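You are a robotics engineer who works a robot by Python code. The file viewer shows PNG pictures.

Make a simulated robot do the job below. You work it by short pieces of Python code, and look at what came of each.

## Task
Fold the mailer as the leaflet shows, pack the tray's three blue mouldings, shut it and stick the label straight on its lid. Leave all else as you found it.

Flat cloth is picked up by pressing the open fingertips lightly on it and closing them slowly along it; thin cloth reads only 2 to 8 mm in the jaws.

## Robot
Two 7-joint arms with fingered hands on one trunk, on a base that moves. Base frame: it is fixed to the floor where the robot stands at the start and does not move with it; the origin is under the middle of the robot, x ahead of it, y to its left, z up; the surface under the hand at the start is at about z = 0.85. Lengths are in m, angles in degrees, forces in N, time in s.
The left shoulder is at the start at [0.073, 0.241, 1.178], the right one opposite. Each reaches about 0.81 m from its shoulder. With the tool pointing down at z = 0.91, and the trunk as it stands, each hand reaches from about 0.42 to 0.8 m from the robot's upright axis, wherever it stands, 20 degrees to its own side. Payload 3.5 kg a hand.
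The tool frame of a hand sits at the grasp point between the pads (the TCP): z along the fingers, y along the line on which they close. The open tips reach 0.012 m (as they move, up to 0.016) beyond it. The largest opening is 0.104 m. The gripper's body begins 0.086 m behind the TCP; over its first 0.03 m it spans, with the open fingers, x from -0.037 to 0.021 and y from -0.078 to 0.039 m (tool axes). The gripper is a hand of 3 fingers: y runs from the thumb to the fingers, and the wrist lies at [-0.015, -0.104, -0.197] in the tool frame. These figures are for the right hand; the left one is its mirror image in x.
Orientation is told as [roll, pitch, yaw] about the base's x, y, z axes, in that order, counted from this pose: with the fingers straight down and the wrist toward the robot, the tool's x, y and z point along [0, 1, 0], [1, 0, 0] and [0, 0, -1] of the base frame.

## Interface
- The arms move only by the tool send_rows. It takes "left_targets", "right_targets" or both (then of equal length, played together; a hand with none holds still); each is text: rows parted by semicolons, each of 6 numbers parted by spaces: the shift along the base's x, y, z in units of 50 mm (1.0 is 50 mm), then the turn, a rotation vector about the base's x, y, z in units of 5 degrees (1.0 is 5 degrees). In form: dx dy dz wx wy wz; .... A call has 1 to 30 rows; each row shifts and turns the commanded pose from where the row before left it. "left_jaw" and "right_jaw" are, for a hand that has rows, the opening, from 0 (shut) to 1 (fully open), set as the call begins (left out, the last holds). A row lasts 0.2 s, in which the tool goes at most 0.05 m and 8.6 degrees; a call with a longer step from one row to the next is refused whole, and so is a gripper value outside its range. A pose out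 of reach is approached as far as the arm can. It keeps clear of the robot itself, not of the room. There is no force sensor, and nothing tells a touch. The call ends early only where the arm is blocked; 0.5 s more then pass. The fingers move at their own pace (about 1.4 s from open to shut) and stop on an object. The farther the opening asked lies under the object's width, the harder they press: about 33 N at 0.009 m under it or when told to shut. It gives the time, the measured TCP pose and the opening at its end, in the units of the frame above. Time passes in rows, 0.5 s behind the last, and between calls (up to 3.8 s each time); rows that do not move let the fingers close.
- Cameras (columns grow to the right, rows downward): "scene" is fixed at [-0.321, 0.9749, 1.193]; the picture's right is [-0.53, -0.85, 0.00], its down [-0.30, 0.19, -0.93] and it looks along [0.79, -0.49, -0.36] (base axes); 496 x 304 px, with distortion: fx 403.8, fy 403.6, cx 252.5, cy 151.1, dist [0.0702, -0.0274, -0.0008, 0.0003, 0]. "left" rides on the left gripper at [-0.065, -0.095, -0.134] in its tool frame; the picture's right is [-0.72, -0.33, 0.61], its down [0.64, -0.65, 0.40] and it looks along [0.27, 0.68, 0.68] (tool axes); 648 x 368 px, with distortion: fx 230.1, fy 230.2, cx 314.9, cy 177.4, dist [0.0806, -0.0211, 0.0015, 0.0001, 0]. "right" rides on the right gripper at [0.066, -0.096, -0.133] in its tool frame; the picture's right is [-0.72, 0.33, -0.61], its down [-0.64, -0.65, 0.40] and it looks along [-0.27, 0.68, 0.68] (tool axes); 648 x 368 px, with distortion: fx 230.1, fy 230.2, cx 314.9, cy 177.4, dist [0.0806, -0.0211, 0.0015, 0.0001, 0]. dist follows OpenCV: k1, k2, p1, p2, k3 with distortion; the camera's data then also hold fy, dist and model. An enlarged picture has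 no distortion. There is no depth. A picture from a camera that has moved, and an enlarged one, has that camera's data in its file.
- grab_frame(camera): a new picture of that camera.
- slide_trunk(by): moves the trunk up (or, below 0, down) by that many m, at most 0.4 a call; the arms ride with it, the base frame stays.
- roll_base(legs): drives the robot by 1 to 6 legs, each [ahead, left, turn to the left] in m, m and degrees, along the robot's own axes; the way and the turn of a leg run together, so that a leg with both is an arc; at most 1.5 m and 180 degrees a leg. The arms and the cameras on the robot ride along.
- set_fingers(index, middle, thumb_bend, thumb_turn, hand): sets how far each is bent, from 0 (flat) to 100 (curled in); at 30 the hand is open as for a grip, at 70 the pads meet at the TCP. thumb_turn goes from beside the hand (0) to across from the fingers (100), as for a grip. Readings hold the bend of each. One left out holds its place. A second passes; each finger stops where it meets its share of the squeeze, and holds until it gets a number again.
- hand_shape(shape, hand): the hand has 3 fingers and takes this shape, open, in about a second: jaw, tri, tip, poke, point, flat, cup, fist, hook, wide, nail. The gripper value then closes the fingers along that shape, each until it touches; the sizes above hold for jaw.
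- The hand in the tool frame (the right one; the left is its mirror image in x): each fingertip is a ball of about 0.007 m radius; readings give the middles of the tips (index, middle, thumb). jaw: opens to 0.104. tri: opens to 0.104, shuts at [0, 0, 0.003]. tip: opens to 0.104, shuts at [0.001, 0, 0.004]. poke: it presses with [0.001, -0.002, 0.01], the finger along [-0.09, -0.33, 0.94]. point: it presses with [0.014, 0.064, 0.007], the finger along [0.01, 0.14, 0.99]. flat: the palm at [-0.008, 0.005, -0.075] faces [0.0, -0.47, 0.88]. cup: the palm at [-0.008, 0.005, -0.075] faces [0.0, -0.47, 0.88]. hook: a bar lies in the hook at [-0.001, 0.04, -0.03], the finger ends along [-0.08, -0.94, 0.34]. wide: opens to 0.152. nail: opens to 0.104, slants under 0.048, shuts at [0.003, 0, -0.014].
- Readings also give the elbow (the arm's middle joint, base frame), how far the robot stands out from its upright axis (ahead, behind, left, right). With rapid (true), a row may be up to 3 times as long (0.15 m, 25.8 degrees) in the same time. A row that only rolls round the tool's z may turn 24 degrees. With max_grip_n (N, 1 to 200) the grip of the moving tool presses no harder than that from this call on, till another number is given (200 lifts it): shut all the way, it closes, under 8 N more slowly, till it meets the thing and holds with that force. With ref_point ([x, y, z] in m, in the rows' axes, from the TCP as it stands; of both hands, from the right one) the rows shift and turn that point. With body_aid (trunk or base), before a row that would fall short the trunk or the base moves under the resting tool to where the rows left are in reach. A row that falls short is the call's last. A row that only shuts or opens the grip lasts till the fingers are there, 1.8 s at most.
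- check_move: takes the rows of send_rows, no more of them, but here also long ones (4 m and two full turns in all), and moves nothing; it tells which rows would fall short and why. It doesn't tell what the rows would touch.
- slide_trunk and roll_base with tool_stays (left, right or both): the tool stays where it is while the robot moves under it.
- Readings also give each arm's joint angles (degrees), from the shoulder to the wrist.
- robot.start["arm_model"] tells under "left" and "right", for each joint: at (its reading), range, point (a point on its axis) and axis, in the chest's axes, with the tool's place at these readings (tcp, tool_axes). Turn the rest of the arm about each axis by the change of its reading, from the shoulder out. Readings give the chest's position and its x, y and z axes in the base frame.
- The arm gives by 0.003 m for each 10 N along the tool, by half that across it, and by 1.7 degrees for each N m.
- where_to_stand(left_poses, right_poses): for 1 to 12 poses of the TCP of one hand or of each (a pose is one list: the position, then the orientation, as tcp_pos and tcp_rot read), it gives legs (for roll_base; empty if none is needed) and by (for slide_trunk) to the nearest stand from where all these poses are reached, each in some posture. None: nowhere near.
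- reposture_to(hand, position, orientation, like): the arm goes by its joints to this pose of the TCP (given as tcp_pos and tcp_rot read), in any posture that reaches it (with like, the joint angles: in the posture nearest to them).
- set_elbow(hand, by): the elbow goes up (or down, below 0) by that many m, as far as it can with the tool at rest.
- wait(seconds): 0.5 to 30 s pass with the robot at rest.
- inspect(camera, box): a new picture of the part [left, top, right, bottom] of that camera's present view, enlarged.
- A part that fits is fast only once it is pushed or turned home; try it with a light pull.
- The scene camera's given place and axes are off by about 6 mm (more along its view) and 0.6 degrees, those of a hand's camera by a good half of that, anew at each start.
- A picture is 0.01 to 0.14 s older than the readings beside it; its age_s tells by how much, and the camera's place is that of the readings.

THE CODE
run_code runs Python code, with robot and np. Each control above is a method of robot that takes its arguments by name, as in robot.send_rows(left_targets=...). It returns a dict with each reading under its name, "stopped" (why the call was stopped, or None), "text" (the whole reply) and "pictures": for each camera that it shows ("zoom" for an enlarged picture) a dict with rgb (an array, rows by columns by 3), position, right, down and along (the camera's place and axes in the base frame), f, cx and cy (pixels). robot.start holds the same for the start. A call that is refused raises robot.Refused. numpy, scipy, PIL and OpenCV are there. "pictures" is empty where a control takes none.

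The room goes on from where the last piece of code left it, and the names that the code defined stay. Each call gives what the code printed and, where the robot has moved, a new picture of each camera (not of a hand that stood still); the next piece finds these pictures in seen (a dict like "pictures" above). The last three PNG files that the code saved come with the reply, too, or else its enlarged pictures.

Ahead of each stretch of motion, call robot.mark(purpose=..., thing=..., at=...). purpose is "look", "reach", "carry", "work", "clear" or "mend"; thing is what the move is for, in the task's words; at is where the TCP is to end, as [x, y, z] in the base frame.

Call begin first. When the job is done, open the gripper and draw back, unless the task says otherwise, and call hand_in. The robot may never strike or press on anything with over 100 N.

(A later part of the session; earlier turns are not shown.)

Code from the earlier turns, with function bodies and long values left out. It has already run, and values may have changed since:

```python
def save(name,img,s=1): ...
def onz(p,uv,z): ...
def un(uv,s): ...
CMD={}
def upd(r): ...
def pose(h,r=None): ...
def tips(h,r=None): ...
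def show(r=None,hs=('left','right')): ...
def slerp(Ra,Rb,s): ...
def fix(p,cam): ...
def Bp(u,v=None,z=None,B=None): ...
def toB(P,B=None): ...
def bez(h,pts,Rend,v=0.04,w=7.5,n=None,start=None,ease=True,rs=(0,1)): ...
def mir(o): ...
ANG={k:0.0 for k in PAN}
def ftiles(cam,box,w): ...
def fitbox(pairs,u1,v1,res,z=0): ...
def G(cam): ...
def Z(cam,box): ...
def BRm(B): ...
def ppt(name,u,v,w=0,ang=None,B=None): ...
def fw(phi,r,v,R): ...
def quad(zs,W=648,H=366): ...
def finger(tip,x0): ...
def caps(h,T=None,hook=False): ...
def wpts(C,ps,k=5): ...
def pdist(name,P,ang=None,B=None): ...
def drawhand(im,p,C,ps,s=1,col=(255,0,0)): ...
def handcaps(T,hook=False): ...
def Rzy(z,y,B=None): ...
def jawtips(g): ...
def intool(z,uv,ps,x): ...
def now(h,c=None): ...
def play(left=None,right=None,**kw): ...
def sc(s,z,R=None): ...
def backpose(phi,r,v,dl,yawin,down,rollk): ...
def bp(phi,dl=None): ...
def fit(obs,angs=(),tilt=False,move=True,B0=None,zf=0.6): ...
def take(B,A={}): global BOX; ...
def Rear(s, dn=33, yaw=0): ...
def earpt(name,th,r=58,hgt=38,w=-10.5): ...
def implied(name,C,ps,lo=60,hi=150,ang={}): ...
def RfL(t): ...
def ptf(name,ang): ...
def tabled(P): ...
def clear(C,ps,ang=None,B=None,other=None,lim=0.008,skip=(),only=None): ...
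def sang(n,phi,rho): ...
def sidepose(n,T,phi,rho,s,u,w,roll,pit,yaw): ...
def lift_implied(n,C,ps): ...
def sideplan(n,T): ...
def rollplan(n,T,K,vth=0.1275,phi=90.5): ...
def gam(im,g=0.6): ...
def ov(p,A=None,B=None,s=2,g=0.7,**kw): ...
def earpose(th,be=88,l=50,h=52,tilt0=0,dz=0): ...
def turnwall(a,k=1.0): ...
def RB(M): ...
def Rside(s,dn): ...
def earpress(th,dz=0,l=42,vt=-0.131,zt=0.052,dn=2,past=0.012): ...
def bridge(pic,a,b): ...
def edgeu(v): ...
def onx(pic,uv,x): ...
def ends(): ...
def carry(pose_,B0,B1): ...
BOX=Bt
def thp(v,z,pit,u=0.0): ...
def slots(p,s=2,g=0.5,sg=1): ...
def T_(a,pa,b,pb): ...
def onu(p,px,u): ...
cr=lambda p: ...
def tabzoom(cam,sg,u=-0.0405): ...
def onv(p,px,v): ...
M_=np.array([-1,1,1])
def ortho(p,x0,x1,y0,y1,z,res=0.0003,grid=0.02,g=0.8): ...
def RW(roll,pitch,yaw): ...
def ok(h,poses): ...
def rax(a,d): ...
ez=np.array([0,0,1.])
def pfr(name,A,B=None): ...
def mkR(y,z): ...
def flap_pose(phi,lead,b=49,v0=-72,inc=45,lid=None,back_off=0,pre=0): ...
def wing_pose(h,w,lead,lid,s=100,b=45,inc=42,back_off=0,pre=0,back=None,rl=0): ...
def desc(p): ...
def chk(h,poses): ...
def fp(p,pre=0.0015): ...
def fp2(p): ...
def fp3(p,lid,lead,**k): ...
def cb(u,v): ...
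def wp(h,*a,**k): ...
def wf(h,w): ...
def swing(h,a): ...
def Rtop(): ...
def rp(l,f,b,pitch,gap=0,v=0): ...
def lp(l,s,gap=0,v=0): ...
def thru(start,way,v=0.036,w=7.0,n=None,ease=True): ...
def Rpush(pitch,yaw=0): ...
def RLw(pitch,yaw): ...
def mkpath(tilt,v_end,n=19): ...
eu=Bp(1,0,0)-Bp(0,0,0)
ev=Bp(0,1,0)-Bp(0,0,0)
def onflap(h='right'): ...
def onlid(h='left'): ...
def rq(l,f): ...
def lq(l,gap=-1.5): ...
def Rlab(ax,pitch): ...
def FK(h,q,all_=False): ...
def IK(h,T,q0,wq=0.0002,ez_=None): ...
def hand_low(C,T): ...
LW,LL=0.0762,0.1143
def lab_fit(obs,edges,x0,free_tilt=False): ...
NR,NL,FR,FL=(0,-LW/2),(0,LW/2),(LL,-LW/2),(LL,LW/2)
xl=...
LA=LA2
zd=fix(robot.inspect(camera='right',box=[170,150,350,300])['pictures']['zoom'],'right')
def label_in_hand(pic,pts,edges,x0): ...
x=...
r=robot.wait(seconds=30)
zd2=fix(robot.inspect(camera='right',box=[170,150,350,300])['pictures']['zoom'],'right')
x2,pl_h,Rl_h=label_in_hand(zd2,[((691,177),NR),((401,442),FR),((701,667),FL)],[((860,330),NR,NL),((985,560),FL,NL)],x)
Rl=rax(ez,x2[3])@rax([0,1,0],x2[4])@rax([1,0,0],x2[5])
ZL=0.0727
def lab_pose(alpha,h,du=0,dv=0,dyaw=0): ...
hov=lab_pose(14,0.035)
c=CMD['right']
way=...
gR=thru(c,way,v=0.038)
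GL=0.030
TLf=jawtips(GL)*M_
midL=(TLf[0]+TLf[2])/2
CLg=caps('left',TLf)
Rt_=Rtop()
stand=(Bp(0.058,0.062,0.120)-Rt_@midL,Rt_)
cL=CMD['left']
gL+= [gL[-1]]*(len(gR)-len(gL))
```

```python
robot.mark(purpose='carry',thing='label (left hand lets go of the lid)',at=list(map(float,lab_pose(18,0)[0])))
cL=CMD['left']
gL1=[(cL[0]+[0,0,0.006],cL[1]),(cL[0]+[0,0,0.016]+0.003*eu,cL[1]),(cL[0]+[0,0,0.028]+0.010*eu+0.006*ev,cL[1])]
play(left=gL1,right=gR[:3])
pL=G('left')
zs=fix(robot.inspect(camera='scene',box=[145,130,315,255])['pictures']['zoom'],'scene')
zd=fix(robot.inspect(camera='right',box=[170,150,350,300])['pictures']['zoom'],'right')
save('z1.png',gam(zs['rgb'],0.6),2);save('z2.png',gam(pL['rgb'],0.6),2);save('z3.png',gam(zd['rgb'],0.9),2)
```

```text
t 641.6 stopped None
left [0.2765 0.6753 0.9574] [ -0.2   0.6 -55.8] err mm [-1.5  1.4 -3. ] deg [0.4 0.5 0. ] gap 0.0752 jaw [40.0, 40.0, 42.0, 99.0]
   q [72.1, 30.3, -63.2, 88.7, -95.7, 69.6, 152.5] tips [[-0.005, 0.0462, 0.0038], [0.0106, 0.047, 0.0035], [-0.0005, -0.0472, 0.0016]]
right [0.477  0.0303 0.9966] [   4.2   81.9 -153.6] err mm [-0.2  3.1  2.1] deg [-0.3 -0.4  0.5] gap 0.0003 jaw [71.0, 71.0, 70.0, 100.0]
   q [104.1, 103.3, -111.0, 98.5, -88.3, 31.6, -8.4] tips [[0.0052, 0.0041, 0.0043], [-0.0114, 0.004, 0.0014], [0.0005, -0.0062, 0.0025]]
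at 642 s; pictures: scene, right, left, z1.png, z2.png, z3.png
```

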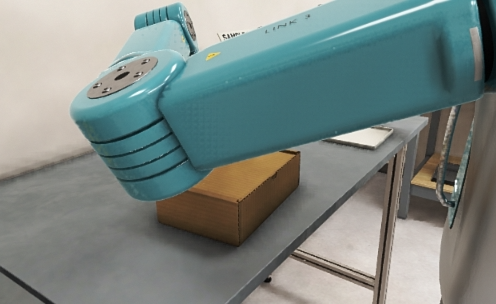

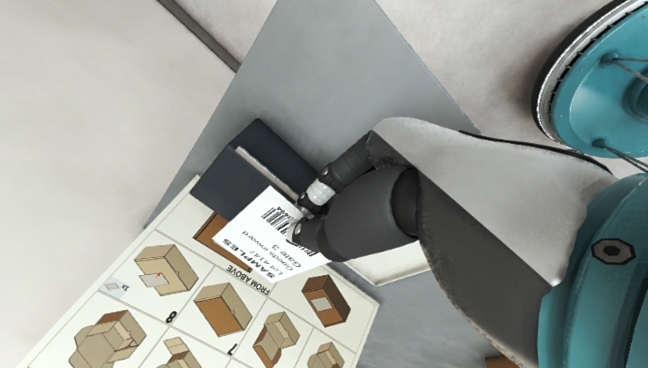

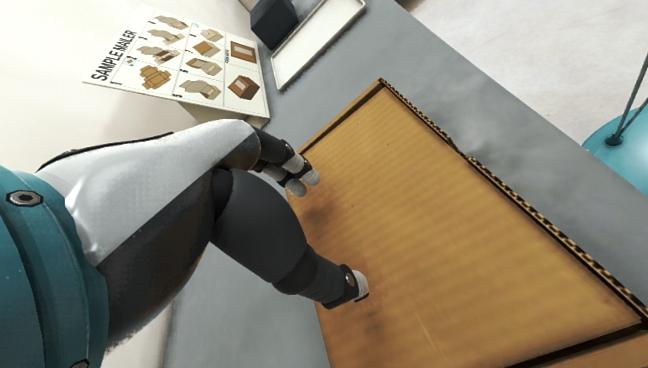

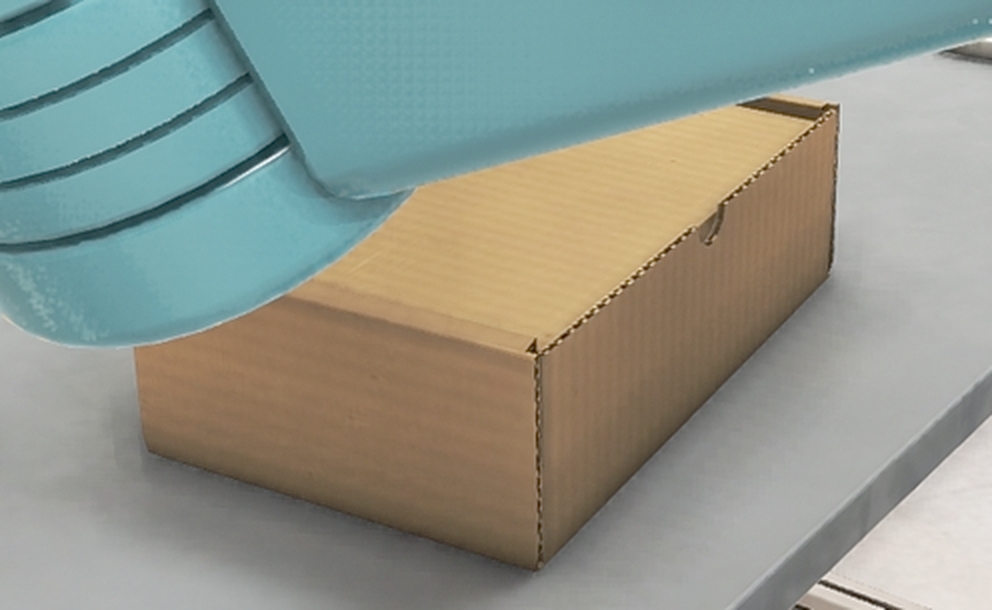

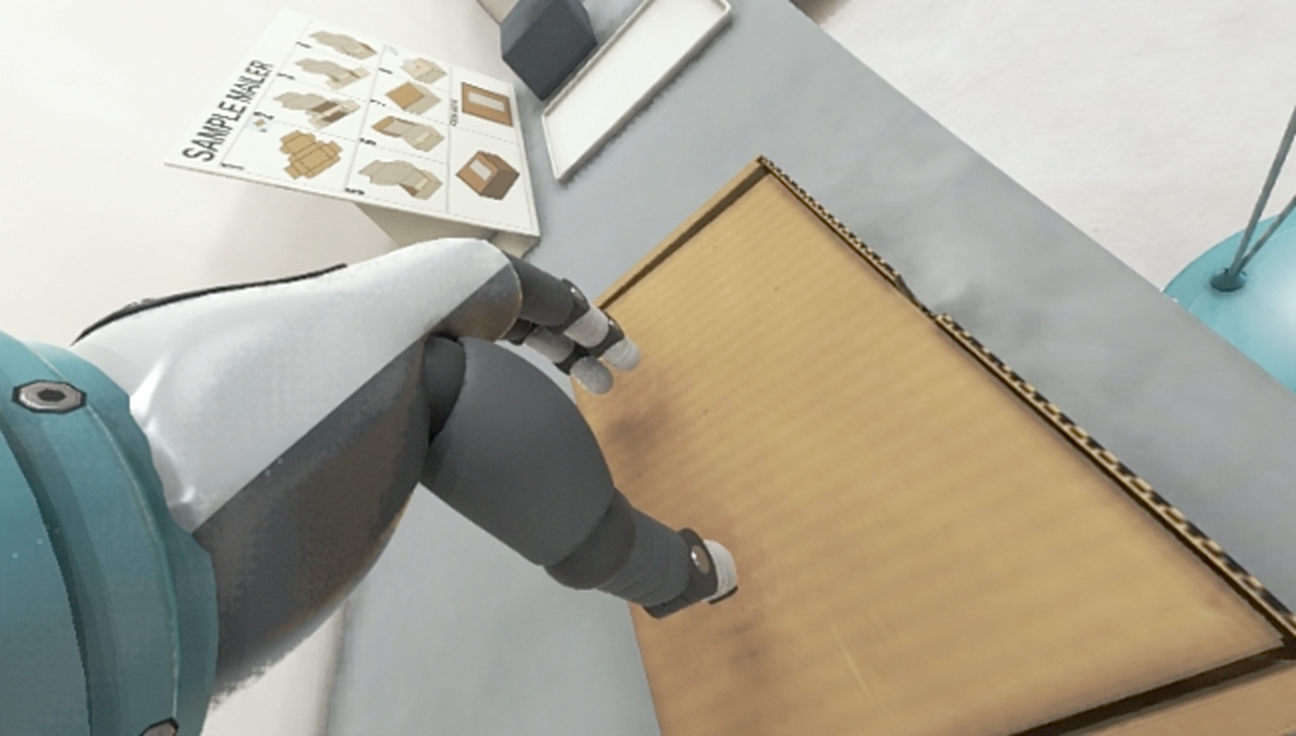

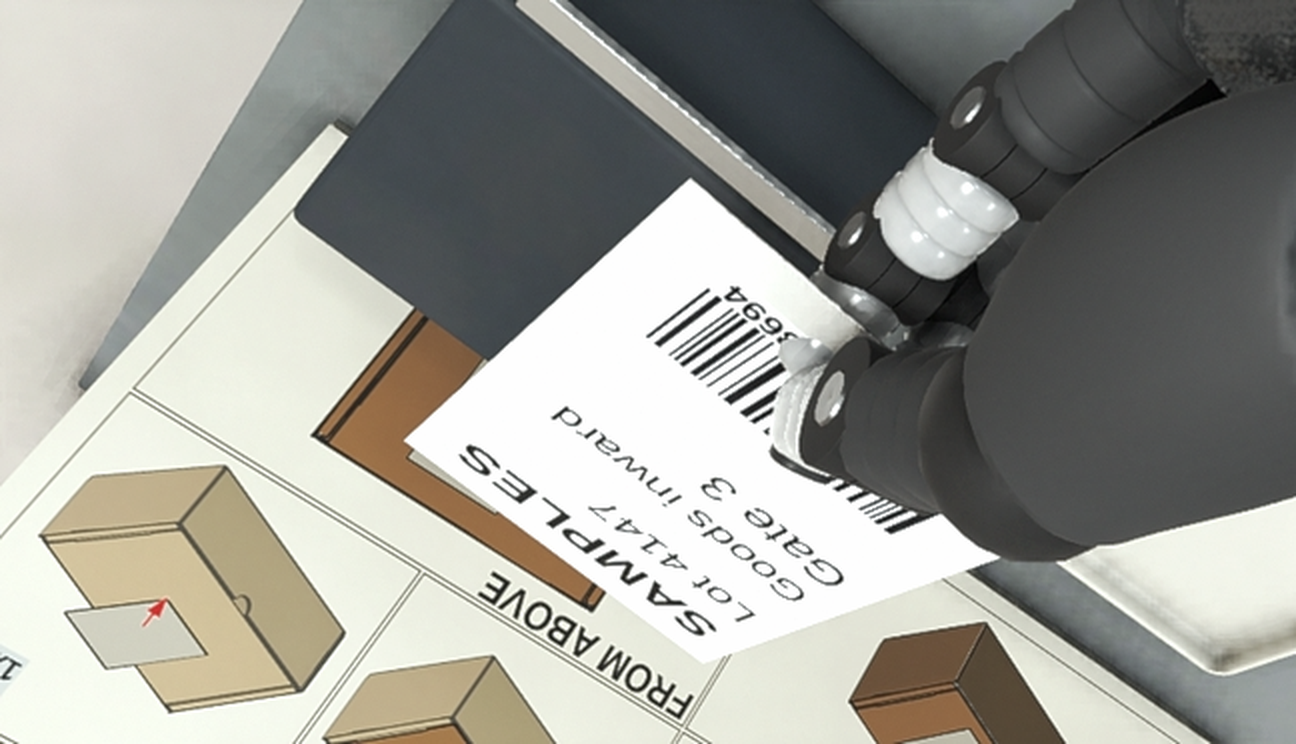

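```python
gL2=thru(CMD['left'],[(Bp(0.045,0.04,0.118),Rt_),stand],n=5)
rest=gR[3:]
gL2+= [gL2[-1]]*(len(rest)-len(gL2))
play(left=gL2,right=rest,left_jaw=0.28)
pL=G('left');pR=G('right')
zs=fix(robot.inspect(camera='scene',box=[145,120,315,255])['pictures']['zoom'],'scene')
save('z1.png',gam(zs['rgb'],0.7),2);save('z2.png',gam(pL['rgb'],0.7),2);save('z3.png',gam(pR['rgb'],0.7),2)
```

```text
t 646.4 stopped None
left [0.2785 0.7417 0.9737] [ -0.2   0.6 -52.2] err mm [-0.3  1.  -2.6] deg [ 0.4  0.5 -0.2] gap 0.0292 jaw [59.0, 59.0, 59.0, 100.0]
   q [73.4, 35.5, -60.0, 84.4, -91.5, 72.1, 147.1] tips [[-0.0057, 0.0217, 0.0044], [0.0108, 0.0209, 0.0037], [-0.0003, -0.0227, 0.003]]
right [0.2307 0.6182 0.9904] [  14.1   71.6 -136.3] err mm [2.4 1.7 3.1] deg [ 0.1 -0.4  0.3] gap 0.0003 jaw [71.0, 71.0, 70.0, 100.0]
   q [95.0, 3.3, -100.2, 113.4, -129.5, 93.2, 102.1] tips [[0.0052, 0.0041, 0.0043], [-0.0112, 0.0029, 0.0021], [-0.0003, -0.0075, 0.0014]]
at 646 s; pictures: scene, right, left, z1.png, z2.png, z3.png
```

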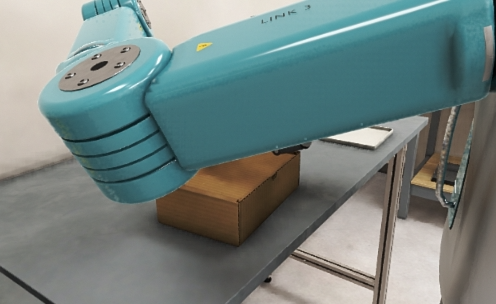

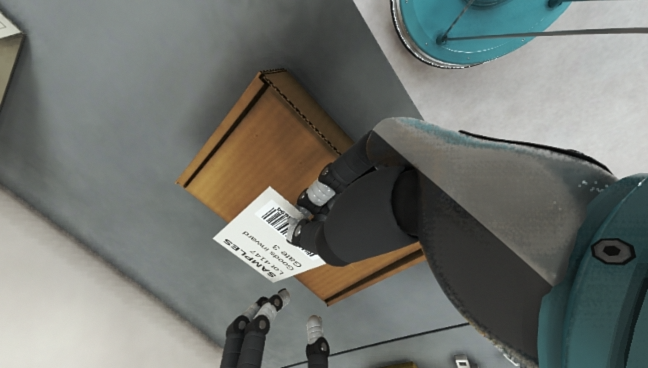

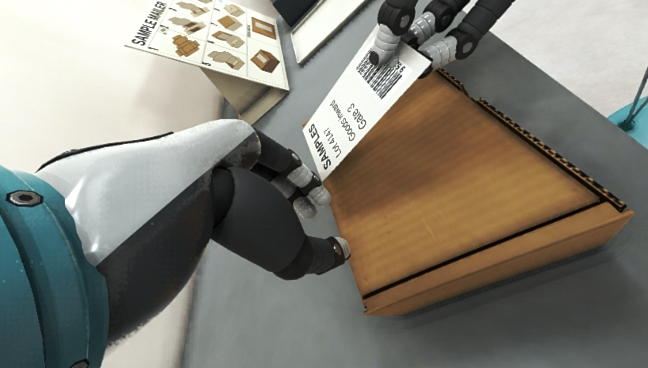

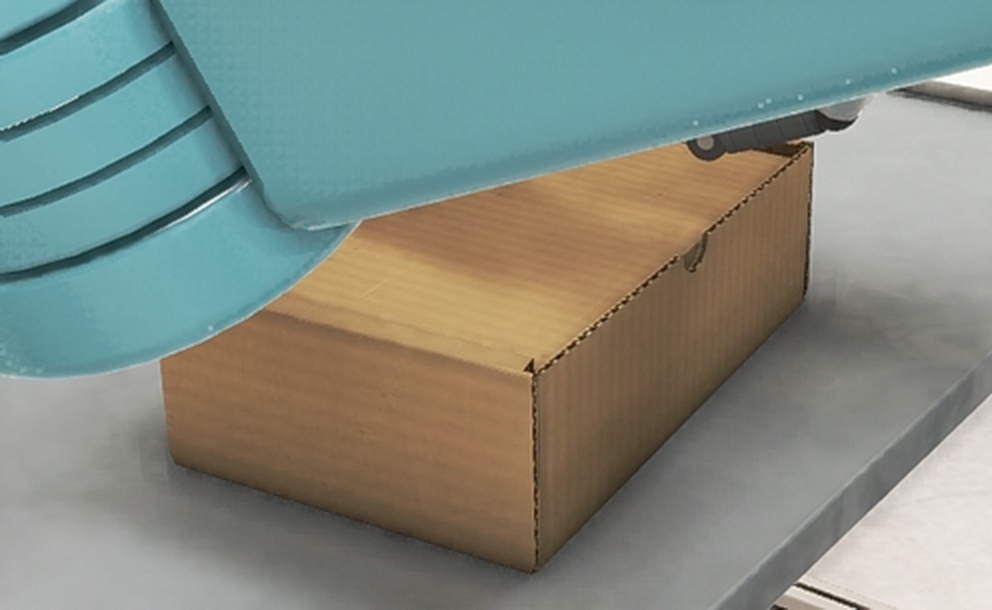

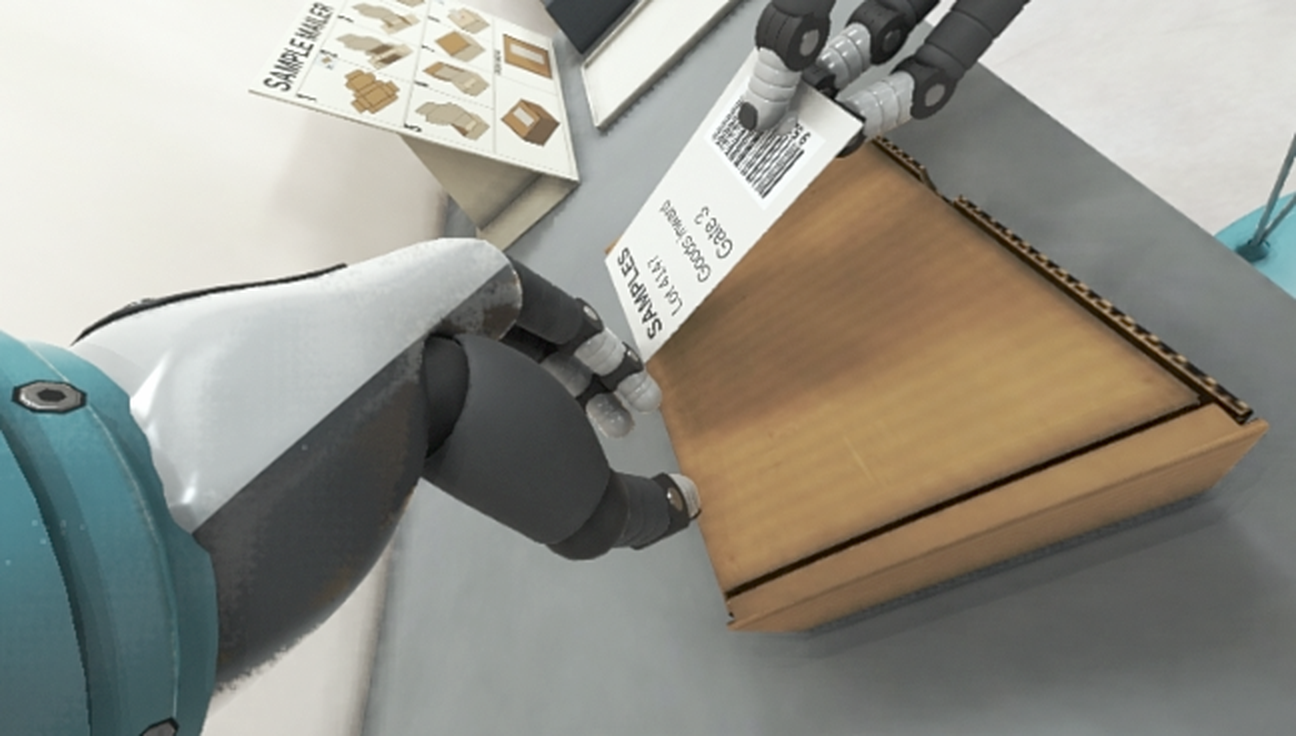

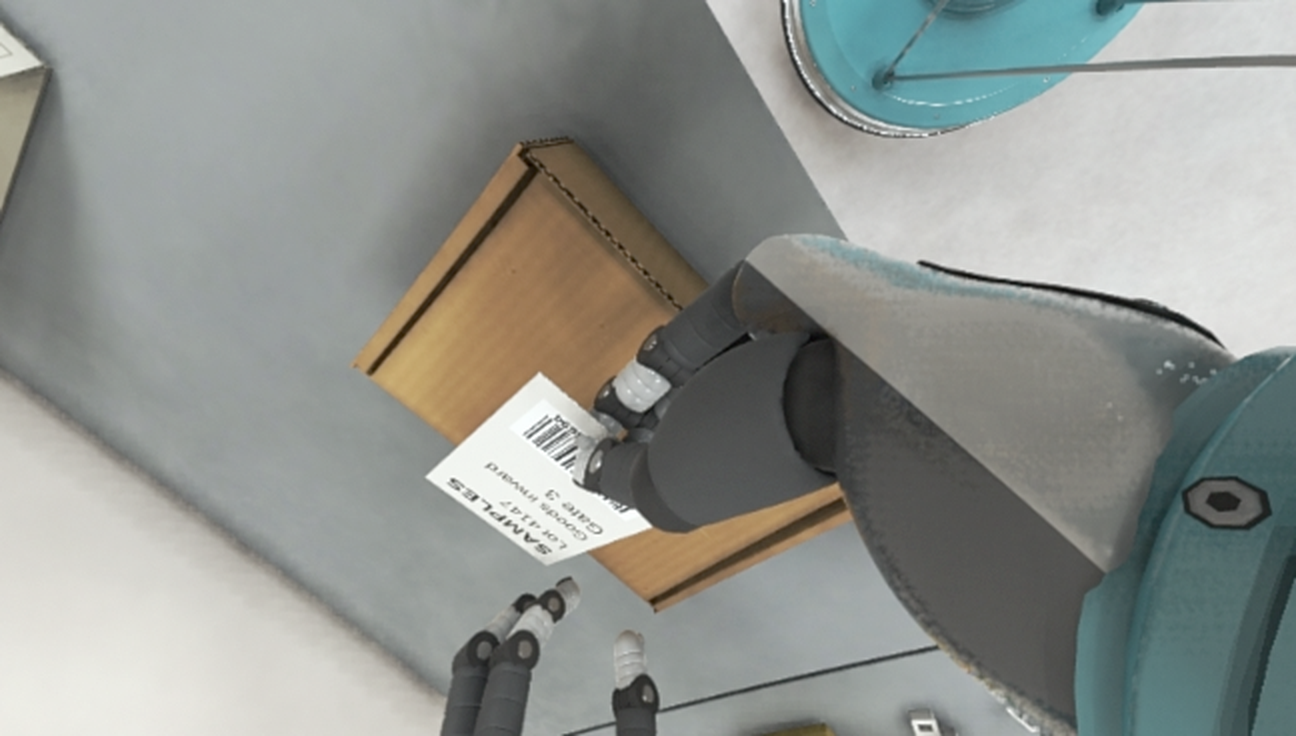

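```python
zr=fix(robot.inspect(camera='right',box=[165,60,435,315])['pictures']['zoom'],'right')
zr2=fix(robot.inspect(camera='right',box=[200,175,350,315])['pictures']['zoom'],'right')
zl=fix(robot.inspect(camera='left',box=[290,15,450,190])['pictures']['zoom'],'left')
zl2=fix(robot.inspect(camera='left',box=[345,150,645,330])['pictures']['zoom'],'left')
save('z1.png',gam(zr['rgb'],0.7),2);save('z2.png',gam(zl['rgb'],0.8),2);save('z3.png',gam(zl2['rgb'],0.7),2)
```

```text
at 646 s; pictures: z1.png, z2.png, z3.png
```

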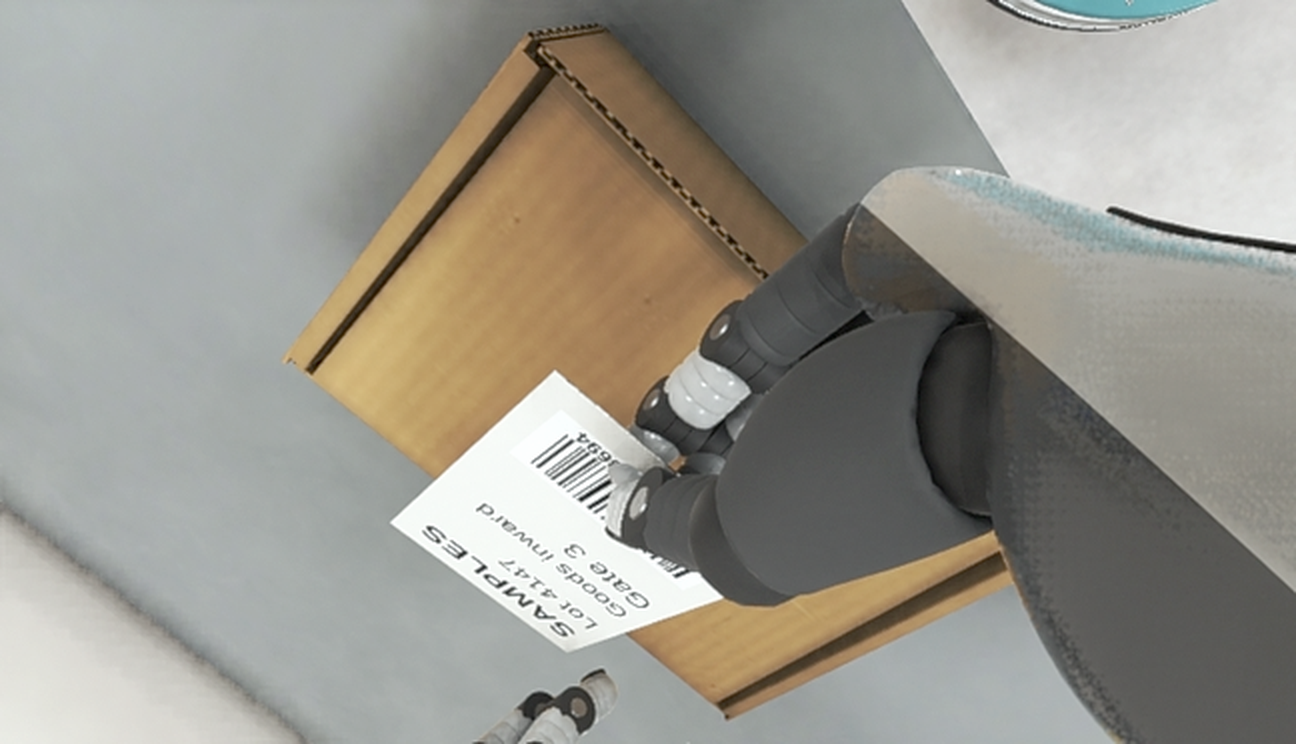

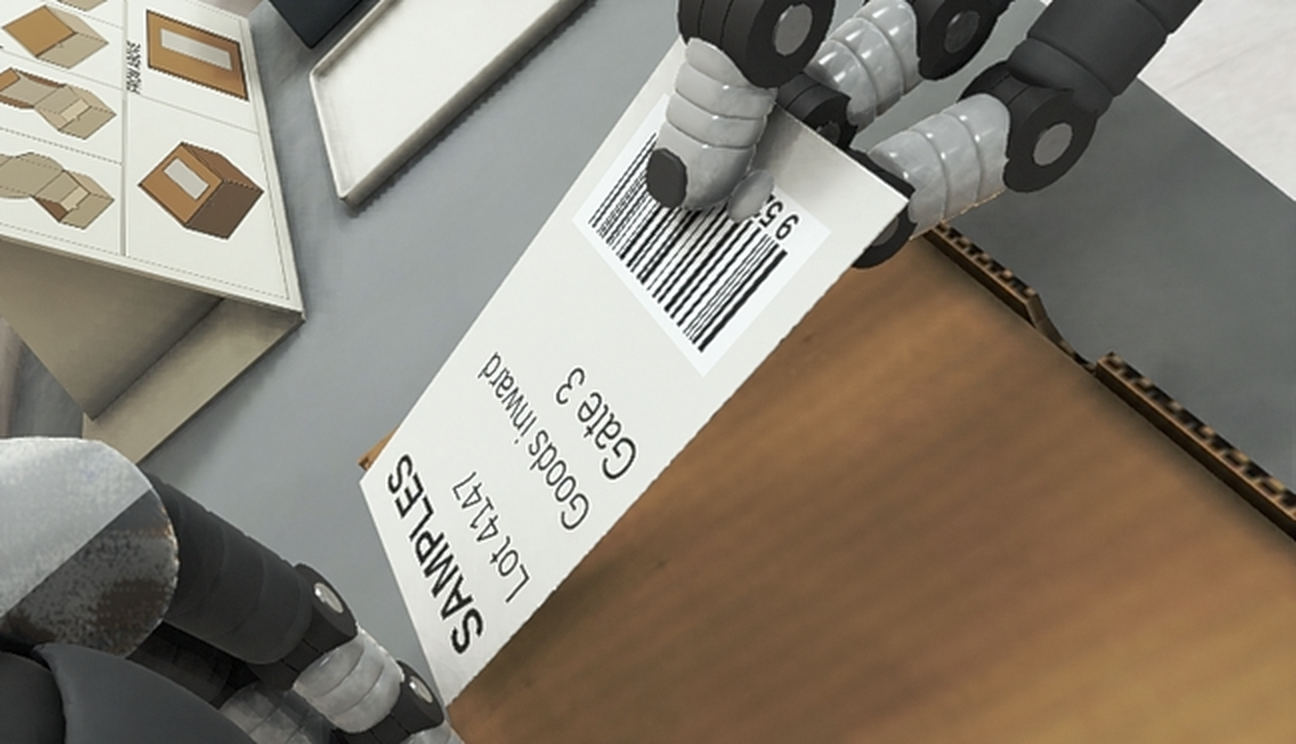

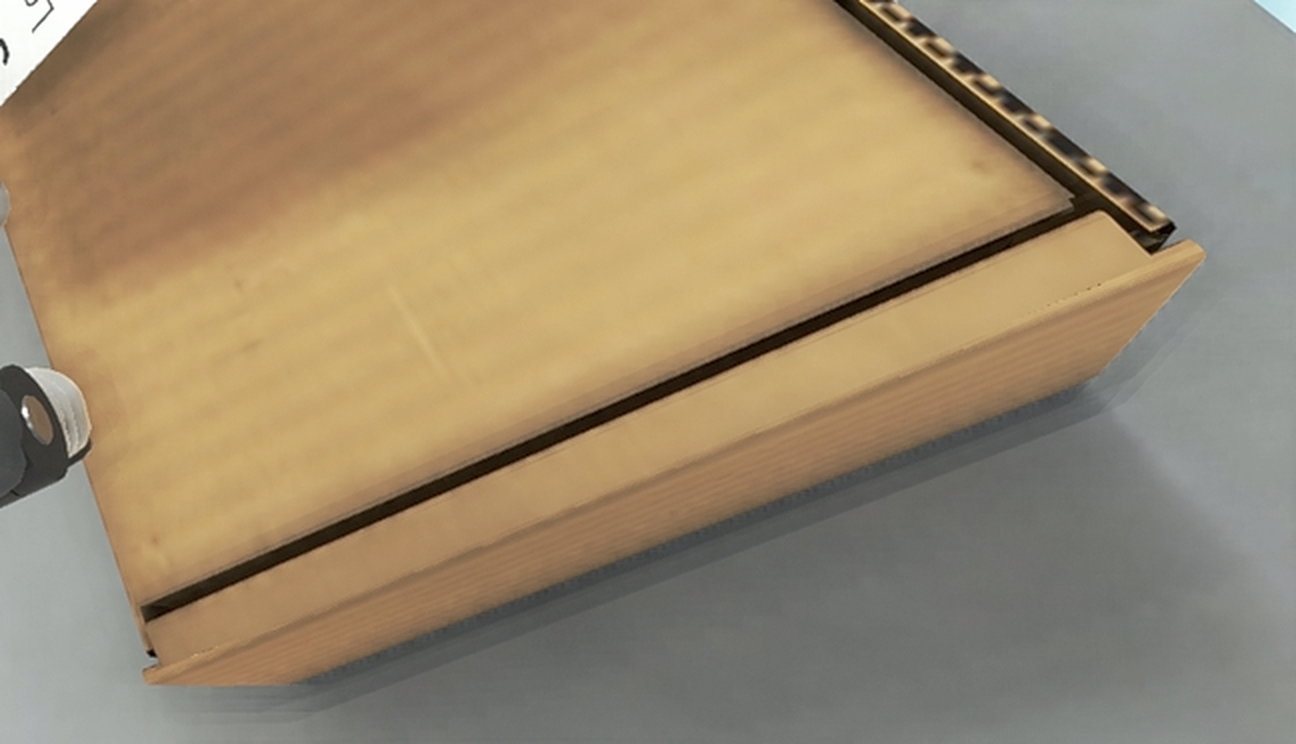

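```python
ANG.update(lid=91,flap=90,back=90,front=89.5,wingL=90,wingR=90)
oR_=[(zr,un((529,33),2),'outR',(-78,-192.5,-2.2)),(zr,un((283,361),2),'outR',(78,-192.5,-2.5)),(zr,un((727,720),2),'outL',(78,192.5,-2.5)),(zr,un((605,26),2),*cb(-78,-120)),(zr,un((541,47),2),'front',(-148.5,-115,-1.5))]
oL_=[(zl2,un((1204,253),2),'outL',(-78,192.5,-2.5)),(zl2,un((145,682),2),'outL',(78,192.5,-2.5)),(zl2,un((1164,226),2),'front',(-148.5,115,-1.5)),(zl,un((360,461),2),'outR',(78,-192.5,-2.5)),(zl,un((1030,293),2),'front',(-148.5,-11,-1.5)),(zl,un((1106,357),2),'front',(-148.5,11,-1.5))]
lR=([(zr,un((555,371),2),NR),(zr,un((391,523),2),FR),(zr,un((568,652),2),FL)],[(zr,un((640,440),2),NR,NL),(zr,un((722,598),2),FL,NL)])
lL=([(zl,un((908,199),2),NL),(zl,un((359,482),2),FR),(zl,un((445,710),2),FL)],[(zl,un((778,106),2),NR,NL),(zl,un((678,40),2),FR,NR)])
T=pose('right');x0=np.r_[T[0]+T[1]@pl_h,30.6,14,0]
def report(x,B):
    Rl=rax(ez,x[3])@rax([0,1,0],x[4])@rax([1,0,0],x[5])
    print('  corners',[np.round(toB(x[:3]+Rl@np.array([*c_,0]),B)*1000,1).tolist() for c_ in (NR,NL,FR,FL)],'dyaw',round(x[3]-B['th'],2))
    return Rl
for nm,ob,lb in (('R',oR_,lR),('L',oL_,lL),('both',oR_+oL_,(lR[0]+lL[0],lR[1]+lL[1]))):
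    print(nm)
    rb=fit(ob);x=lab_fit(lb[0],lb[1],x0,free_tilt=True);Rl=report(x,rb[0])
xb,Bb=x,rb[0]
```

```text
R
res [0.8 0.1 0.3 1.8 0.3]
C [0.2588 0.6521 0.851 ] th 29.8 pi -0.0 ro 0.0 {}
res [ 0.2 -0.2 -0.1 -0.   0.2  0.  -0.4  0.1  0.  -0. ] x [ 0.222   0.6109  0.9924 31.4262 14.8068 -0.9534]
  corners [[-51.2, -55.5, 142.1], [-53.6, 20.7, 140.9], [59.3, -52.3, 112.9], [56.8, 23.8, 111.7]] dyaw 1.61
L
res [0.9 0.7 0.5 1.  1.8 0.3]
C [0.2583 0.6568 0.8529] th 29.9 pi 0.0 ro 0.0 {}
res [ 0.1  0.3  0.2  0.7 -0.2 -0.6  0.3  0.3  0.  -0. ] x [ 0.2227  0.6158  0.9945 31.4596 15.105  -0.501 ]
  corners [[-50.2, -55.9, 141.9], [-52.4, 20.3, 141.3], [60.1, -52.9, 112.1], [57.9, 23.3, 111.5]] dyaw 1.56
both
res [2.7 1.7 1.2 0.4 2.1 2.8 3.8 2.1 2.  1.3 0.6]
C [0.2589 0.654  0.8507] th 29.7 pi 0.0 ro -0.0 {}
res [-1.5  1.2  0.1  2.  -0.2  1.7 -0.   0.8  1.9 -0.5  2.5 -4.8 -2.5  0.2 -1.2 -2.5  0.  -0. ] x [ 0.2238  0.6122  0.991  31.9561 14.3818 -0.5069]
  corners [[-49.6, -57.0, 140.6], [-52.7, 19.1, 140.0], [61.0, -52.7, 112.2], [57.9, 23.5, 111.6]] dyaw 2.23
at 646 s; pictures: none, as the robot has not moved
```

```python
BL={'C':np.array([0.2583,0.6568,0.853]),'th':29.9}
BRr={'C':np.array([0.2588,0.6521,0.851]),'th':29.8}
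BOX.update(C=np.array([0.2585,0.6555,0.853]),th=29.85)
eu=Bp(1,0,0)-Bp(0,0,0); ev=Bp(0,1,0)-Bp(0,0,0)
def correct(far_now,dyaw,pitch_now,roll_now,far_goal,pitch_goal):
    # rigid correction of the right hand's aim; far_* in box mm as the cameras see them
    T=pose('right');c=CMD['right']
    Rn=rax(ez,BOX['th']+dyaw)@rax([0,1,0],pitch_now)@rax([1,0,0],roll_now)
    Rg_=rax(ez,BOX['th'])@rax([0,1,0],pitch_goal)
    Q=Rg_@Rn.T
    fn=Bp(*(np.array(far_now)/1000));fg=Bp(*(np.array(far_goal)/1000))
    return (fg+Q@(c[0]-fn),Q@c[1])
g1=correct((58.5,-14.6,112.0),1.6,15.0,-0.7,(57.15,-20.6,76.5),19.5)
errR=pose('right')[0]-CMD['right'][0]
gfin=(g1[0]-[0,0,0.004]+errR,g1[1])
print(desc(gfin),clear(caps('right'),gfin,ANG,BOX,lim=0.012))
Rt_=rax(ev,-5)@Rtop()
oL=np.array([0.0003,-0.001,0.0026])
def lpress(u,z,v=-0.0206): return (Bp(u,v,z,BL)-Rt_@midL+oL,Rt_)
print(clear(caps('right'),gfin,ANG,BOX,other=(CLg,lpress(0.05,0.082)),lim=0.06,only=()) )
Rp=bez('right',[(g1[0]+[0,0,0.015]),g1[0]],g1[1],n=6,rs=(0,0.8))
Lp=thru(CMD['left'],[lpress(0.055,0.116,0.012),lpress(0.051,0.104,-0.018),lpress(0.0505,0.096)],n=6)
Lp=[CMD['left']]*2+Lp;Rp=Rp+[Rp[-1]]*2
print(ok('right',Rp),ok('left',Lp))
```

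```text
[-42. -22. 106.] wrist [-183.   -7.  278.] {'index1-front': 9.9, 'index2-front': 10.2, 'middle1-front': 7.7, 'middle2-front': 8.0, 'index1-lid': 11.8, 'index2-lid': 11.2, 'middle1-lid': 9.8, 'middle2-lid': 9.3, 'middle1-flap': 10.5, 'middle2-flap': 10.7}
{'index1-front': 9.9, 'index2-front': 10.2, 'index3-front': 25.1, 'knuckles-front': 51.7, 'middle1-front': 7.7, 'middle2-front': 8.0, 'middle3-front': 24.4, 'thumb2-front': 48.5, 'thumb3-front': 48.4, 'index1-lid': 11.8, 'index2-lid': 11.2, 'index3-lid': 15.9, 'knuckles-lid': 55.8, 'middle1-lid': 9.8, 'middle2-lid': 9.3, 'middle3-lid': 15.4, 'thumb2-lid': 44.6, 'thumb3-lid': 33.5, 'index1-flap': 12.7, 'index2-flap': 12.6, 'index3-flap': 23.4, 'knuckles-flap': 55.7, 'middle1-flap': 10.5, 'middle2-flap': 10.7, 'middle3-flap': 22.8, 'thumb2-flap': 48.6, 'thumb3-flap': 46.9}
every row is in reach every row is in reach
at 646 s; pictures: scene
```

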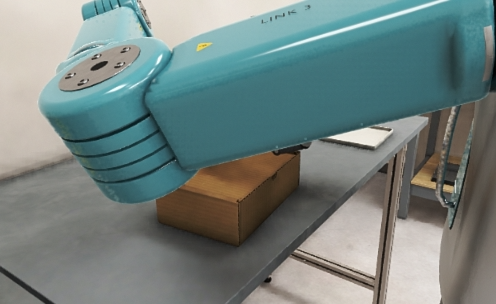

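```python
g1=correct((58.5,-14.6,112.0),1.6,15.0,-0.7,(57.15,-20.6,76.5),19.0)
Rp=bez('right',[(g1[0]+[0,0,0.015]),g1[0]],g1[1],n=6,rs=(0,0.8));Rp=Rp+[Rp[-1]]*2
robot.mark(purpose='carry',thing='label',at=list(map(float,g1[0]-[0,0,0.004])))
play(left=Lp,right=Rp)
zr=fix(robot.inspect(camera='right',box=[140,50,450,335])['pictures']['zoom'],'right')
zl=fix(robot.inspect(camera='left',box=[290,0,645,330])['pictures']['zoom'],'left')
save('z1.png',gam(zr['rgb'],0.7),2);save('z2.png',gam(zl['rgb'],0.8),2)
```

```text
t 648.4 stopped None
left [0.3125 0.6669 0.9526] [  4.6  -0.2 -52.5] err mm [-2.3  2.1 -2.5] deg [0.1 0.6 0.2] gap 0.0292 jaw [59.0, 59.0, 59.0, 100.0]
   q [72.9, 25.9, -64.4, 84.7, -102.5, 65.5, 154.7] tips [[-0.0057, 0.0217, 0.0044], [0.0108, 0.0209, 0.0037], [-0.0003, -0.0227, 0.003]]
right [0.2316 0.6171 0.9635] [   9.8   67.7 -142.1] err mm [1.5 3.  4.5] deg [ 0.2 -0.3  0.3] gap 0.0003 jaw [71.0, 71.0, 70.0, 100.0]
   q [91.9, 3.3, -100.7, 110.0, -128.4, 91.0, 101.3] tips [[0.0052, 0.0041, 0.0043], [-0.0112, 0.0029, 0.0021], [-0.0003, -0.0075, 0.0014]]
at 648 s; pictures: scene, right, left, z1.png, z2.png
```

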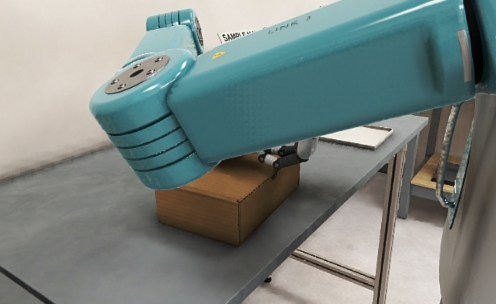

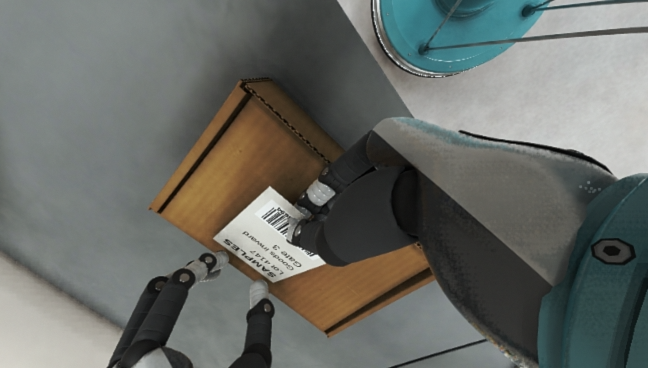

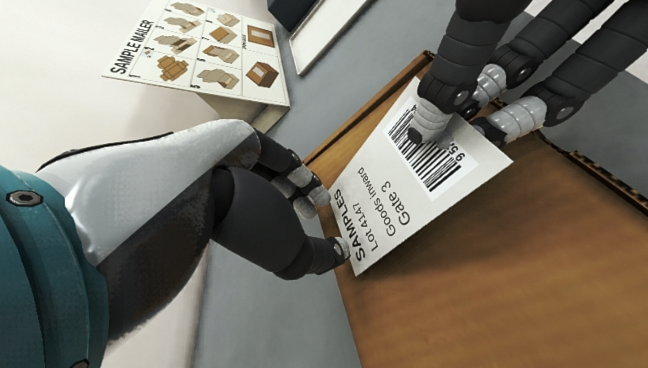

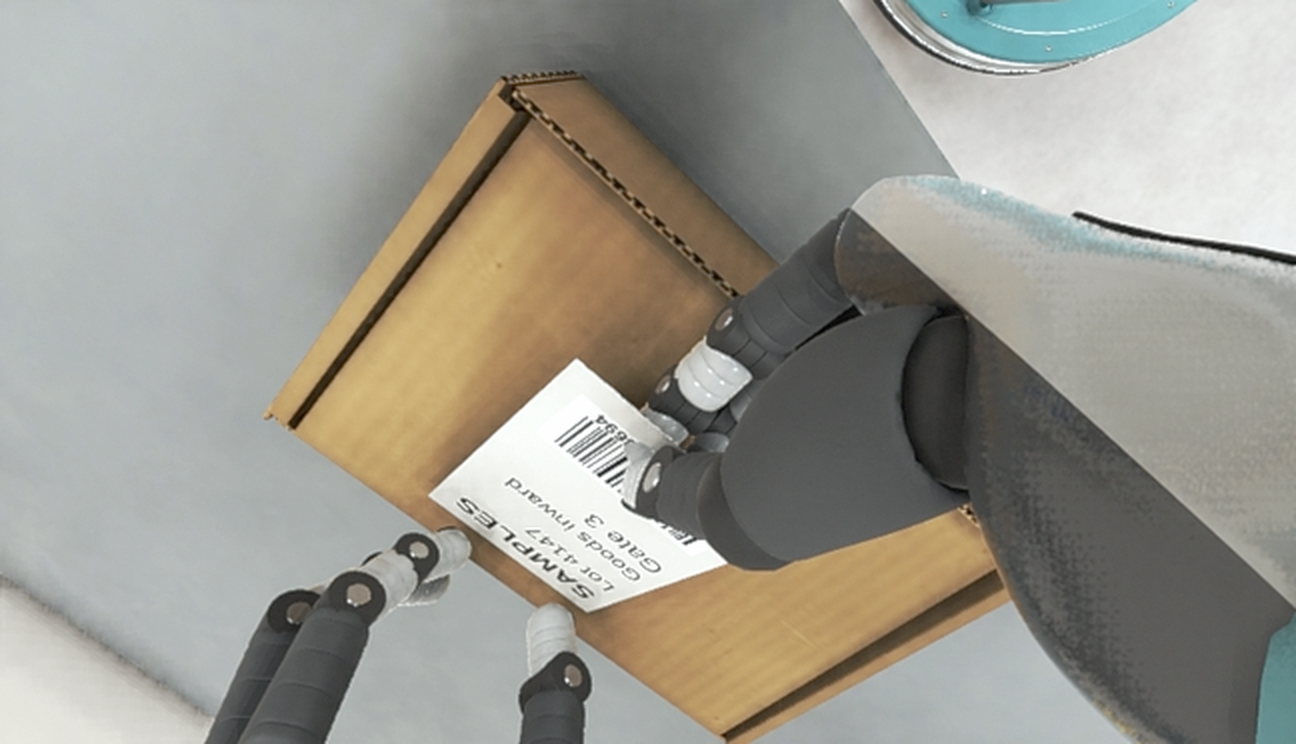

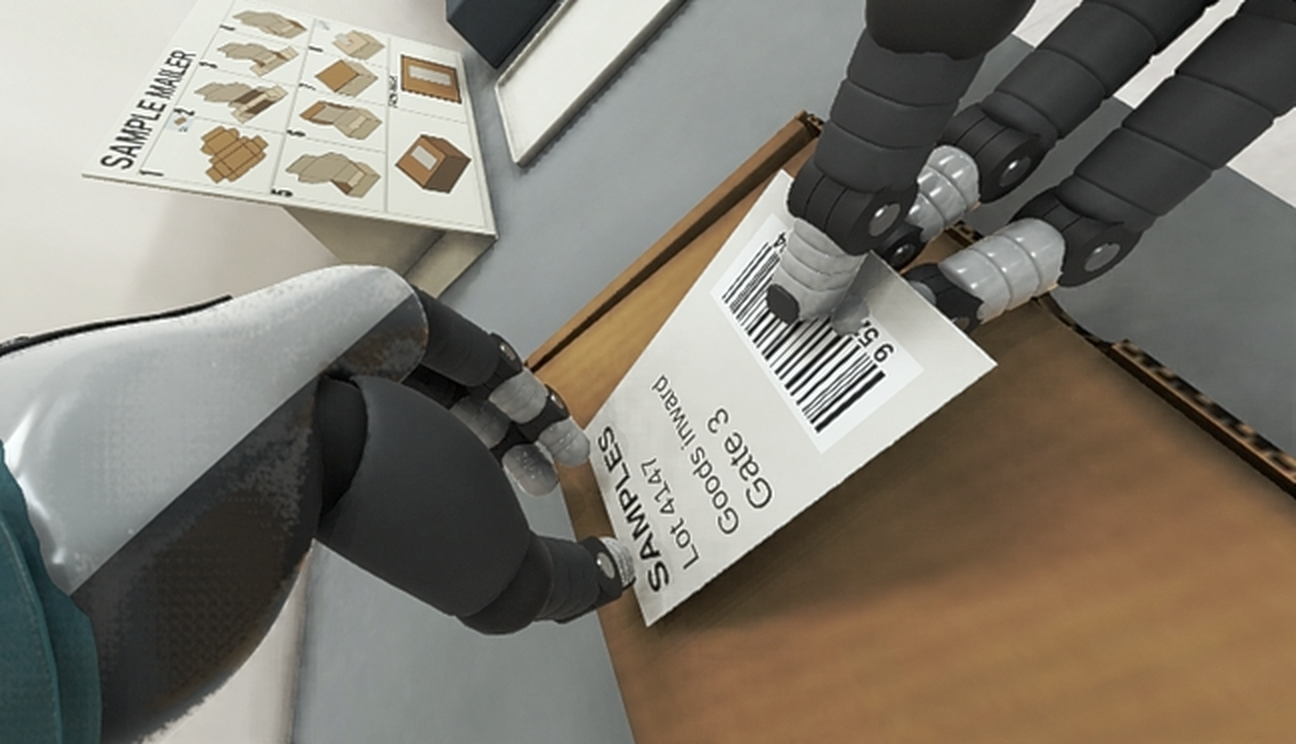

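```python
oR_=[(zr,un((502,78),2),'outR',(-78,-192.5,-2.2)),(zr,un((264,416),2),'outR',(78,-192.5,-2.5)),(zr,un((580,73),2),*cb(-78,-120)),(zr,un((516,94),2),'front',(-148.5,-115,-1.5)),(zr,un((722,737),2),'lid',(150.5,108.5,-2))]
lR=([(zr,un((577,359),2),NR),(zr,un((429,496),2),FR),(zr,un((588,613),2),FL)],[(zr,un((650,417),2),NR,NL),(zr,un((725,565),2),FL,NL)])
rb=fit(oR_);x=lab_fit(lR[0],lR[1],np.r_[pose('right')[0]+pose('right')[1]@pl_h,30,19,0],free_tilt=True);report(x,rb[0]);report(x,BRr)
# back edge of the lid against the label's far edge, in the same picture
for px in [(292,430),(365,486),(520,597),(722,737)]: print(np.round(toB(onz(zr,un(px,2),0.851+0.0715)[0],rb[0])*1000,1))
lL=([(zl,un((997,364),2),NL),(zl,un((781,169),2),NR),(zl,un((647,627),2),FL)],[(zl,un((585,428),2),FR,NR),(zl,un((606,510),2),FR,FL)])
x_=lab_fit(lL[0],lL[1],x,free_tilt=True);report(x_,BL)
for px in [(563,490),(600,620),(636,740)]: print('back edge',np.round(toB(onz(zl,un(px,2),0.853+0.072)[0],BL)*1000,1))
for px in [(803,113),(1118,346),(1290,466),(527,360)]: print('front/corner',np.round(toB(onz(zl,un(px,2),0.853+0.0715)[0],BL)*1000,1))
print(np.round([toB(t,BL) for t in tips('left')],4))
```

```text
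res [0.8 1.1 1.3 0.4 0.6]
C [0.2599 0.6508 0.8521] th 30.0 pi -0.0 ro 0.0 {}
res [ 0.4 -0.4 -0.2  0.1  0.3 -0.  -0.7  0.1  0.  -0. ] x [ 0.224   0.6085  0.9666 29.8059 18.8653 -0.0112]
  corners [[-52.3, -56.8, 114.6], [-52.1, 19.4, 114.6], [55.8, -57.1, 77.6], [56.0, 19.1, 77.6]] dyaw -0.15
  corners [[-51.9, -58.6, 115.6], [-51.9, 17.6, 115.6], [56.3, -58.6, 78.7], [56.3, 17.6, 78.7]] dyaw 0.01
[  77.6 -109.8   70.4]
[ 79.2 -76.7  70.4]
[79.4 -1.4 70.4]
[ 77.3 110.8  70.4]
res [ 0.  -0.  -0.   0.  -0.   0.   0.   0.1  0.  -0. ] x [ 0.2241  0.6131  0.966  29.8975 19.0617 -0.2548]
  corners [[-51.3, -59.0, 113.2], [-51.5, 17.2, 112.9], [56.7, -59.0, 75.9], [56.6, 17.2, 75.5]] dyaw -0.0
back edge [ 74.6 -44.9  72. ]
back edge [75.  7. 72.]
back edge [74.7 42.7 72. ]
front/corner [ -77.1 -119.9   71.5]
front/corner [-76.8  10.1  71.5]
front/corner [-77.7  43.   71.5]
front/corner [  73.7 -120.1   71.5]
[[ 0.0496 -0.0405  0.0948]
 [ 0.0658 -0.0375  0.0969]
 [ 0.049   0.0042  0.0965]]
at 648 s; pictures: none, as the robot has not moved
```

```python
cR=CMD['right'];cL=CMD['left']
gR_=(cR[0]+0.0005*eu-0.0003*ev-[0,0,0.0038],cR[1])
Q=rax(eu,-1.5)
pm=cL[0]+cL[1]@midL
RLp=Q@cL[1]
print(np.round([toB(BOX['C']+RLp@t) for t in TLf],4)[:,2],np.round([toB(BOX['C']+cL[1]@t) for t in TLf],4)[:,2])
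def Ld(dz,du=0): return (pm-0.0025*ev+du*eu-[0,0,dz]-RLp@midL,RLp)
robot.mark(purpose='work',thing='label (set its far end on the lid and pin it)',at=list(map(float,gR_[0])))
Rp=[((cR[0]+gR_[0])/2,cR[1]),gR_,gR_,gR_,gR_]
Lp=[Ld(0.003),Ld(0.007),Ld(0.011),Ld(0.014),Ld(0.0155)]
play(left=Lp,right=Rp)
print(np.round([toB(t,BL) for t in tips('left')],4))
zr=fix(robot.inspect(camera='right',box=[140,50,450,335])['pictures']['zoom'],'right')
zl=fix(robot.inspect(camera='left',box=[290,40,560,300])['pictures']['zoom'],'left')
save('z1.png',gam(zr['rgb'],0.7),2);save('z2.png',gam(zl['rgb'],0.8),2)
```

```text
[-0.0032 -0.0026 -0.0038] [-0.0038 -0.0032 -0.0032]
t 649.7 stopped None
left [0.3183 0.6645 0.9402] [  4.7  -1.4 -52.5] err mm [2.3 1.8 0.6] deg [0.5 0.5 0.2] gap 0.0295 jaw [59.0, 59.0, 58.0, 100.0]
   q [71.3, 25.4, -64.3, 83.2, -102.6, 63.3, 152.9] tips [[-0.0057, 0.0217, 0.0044], [0.0108, 0.0209, 0.0037], [-0.0003, -0.0227, 0.003]]
right [0.2317 0.6153 0.958 ] [   9.8   67.7 -142.1] err mm [1.  1.2 2.8] deg [ 0.2 -0.3  0.3] gap 0.0003 jaw [71.0, 71.0, 70.0, 100.0]
   q [91.5, 3.5, -101.2, 109.8, -129.0, 90.6, 101.3] tips [[0.005, 0.0027, 0.0041], [-0.0112, 0.0029, 0.0021], [-0.0003, -0.0063, 0.0029]]
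[[ 0.0535 -0.0456  0.0829]
 [ 0.0696 -0.0425  0.0849]
 [ 0.0528 -0.0008  0.0836]]
at 650 s; pictures: scene, right, left, z1.png, z2.png
```

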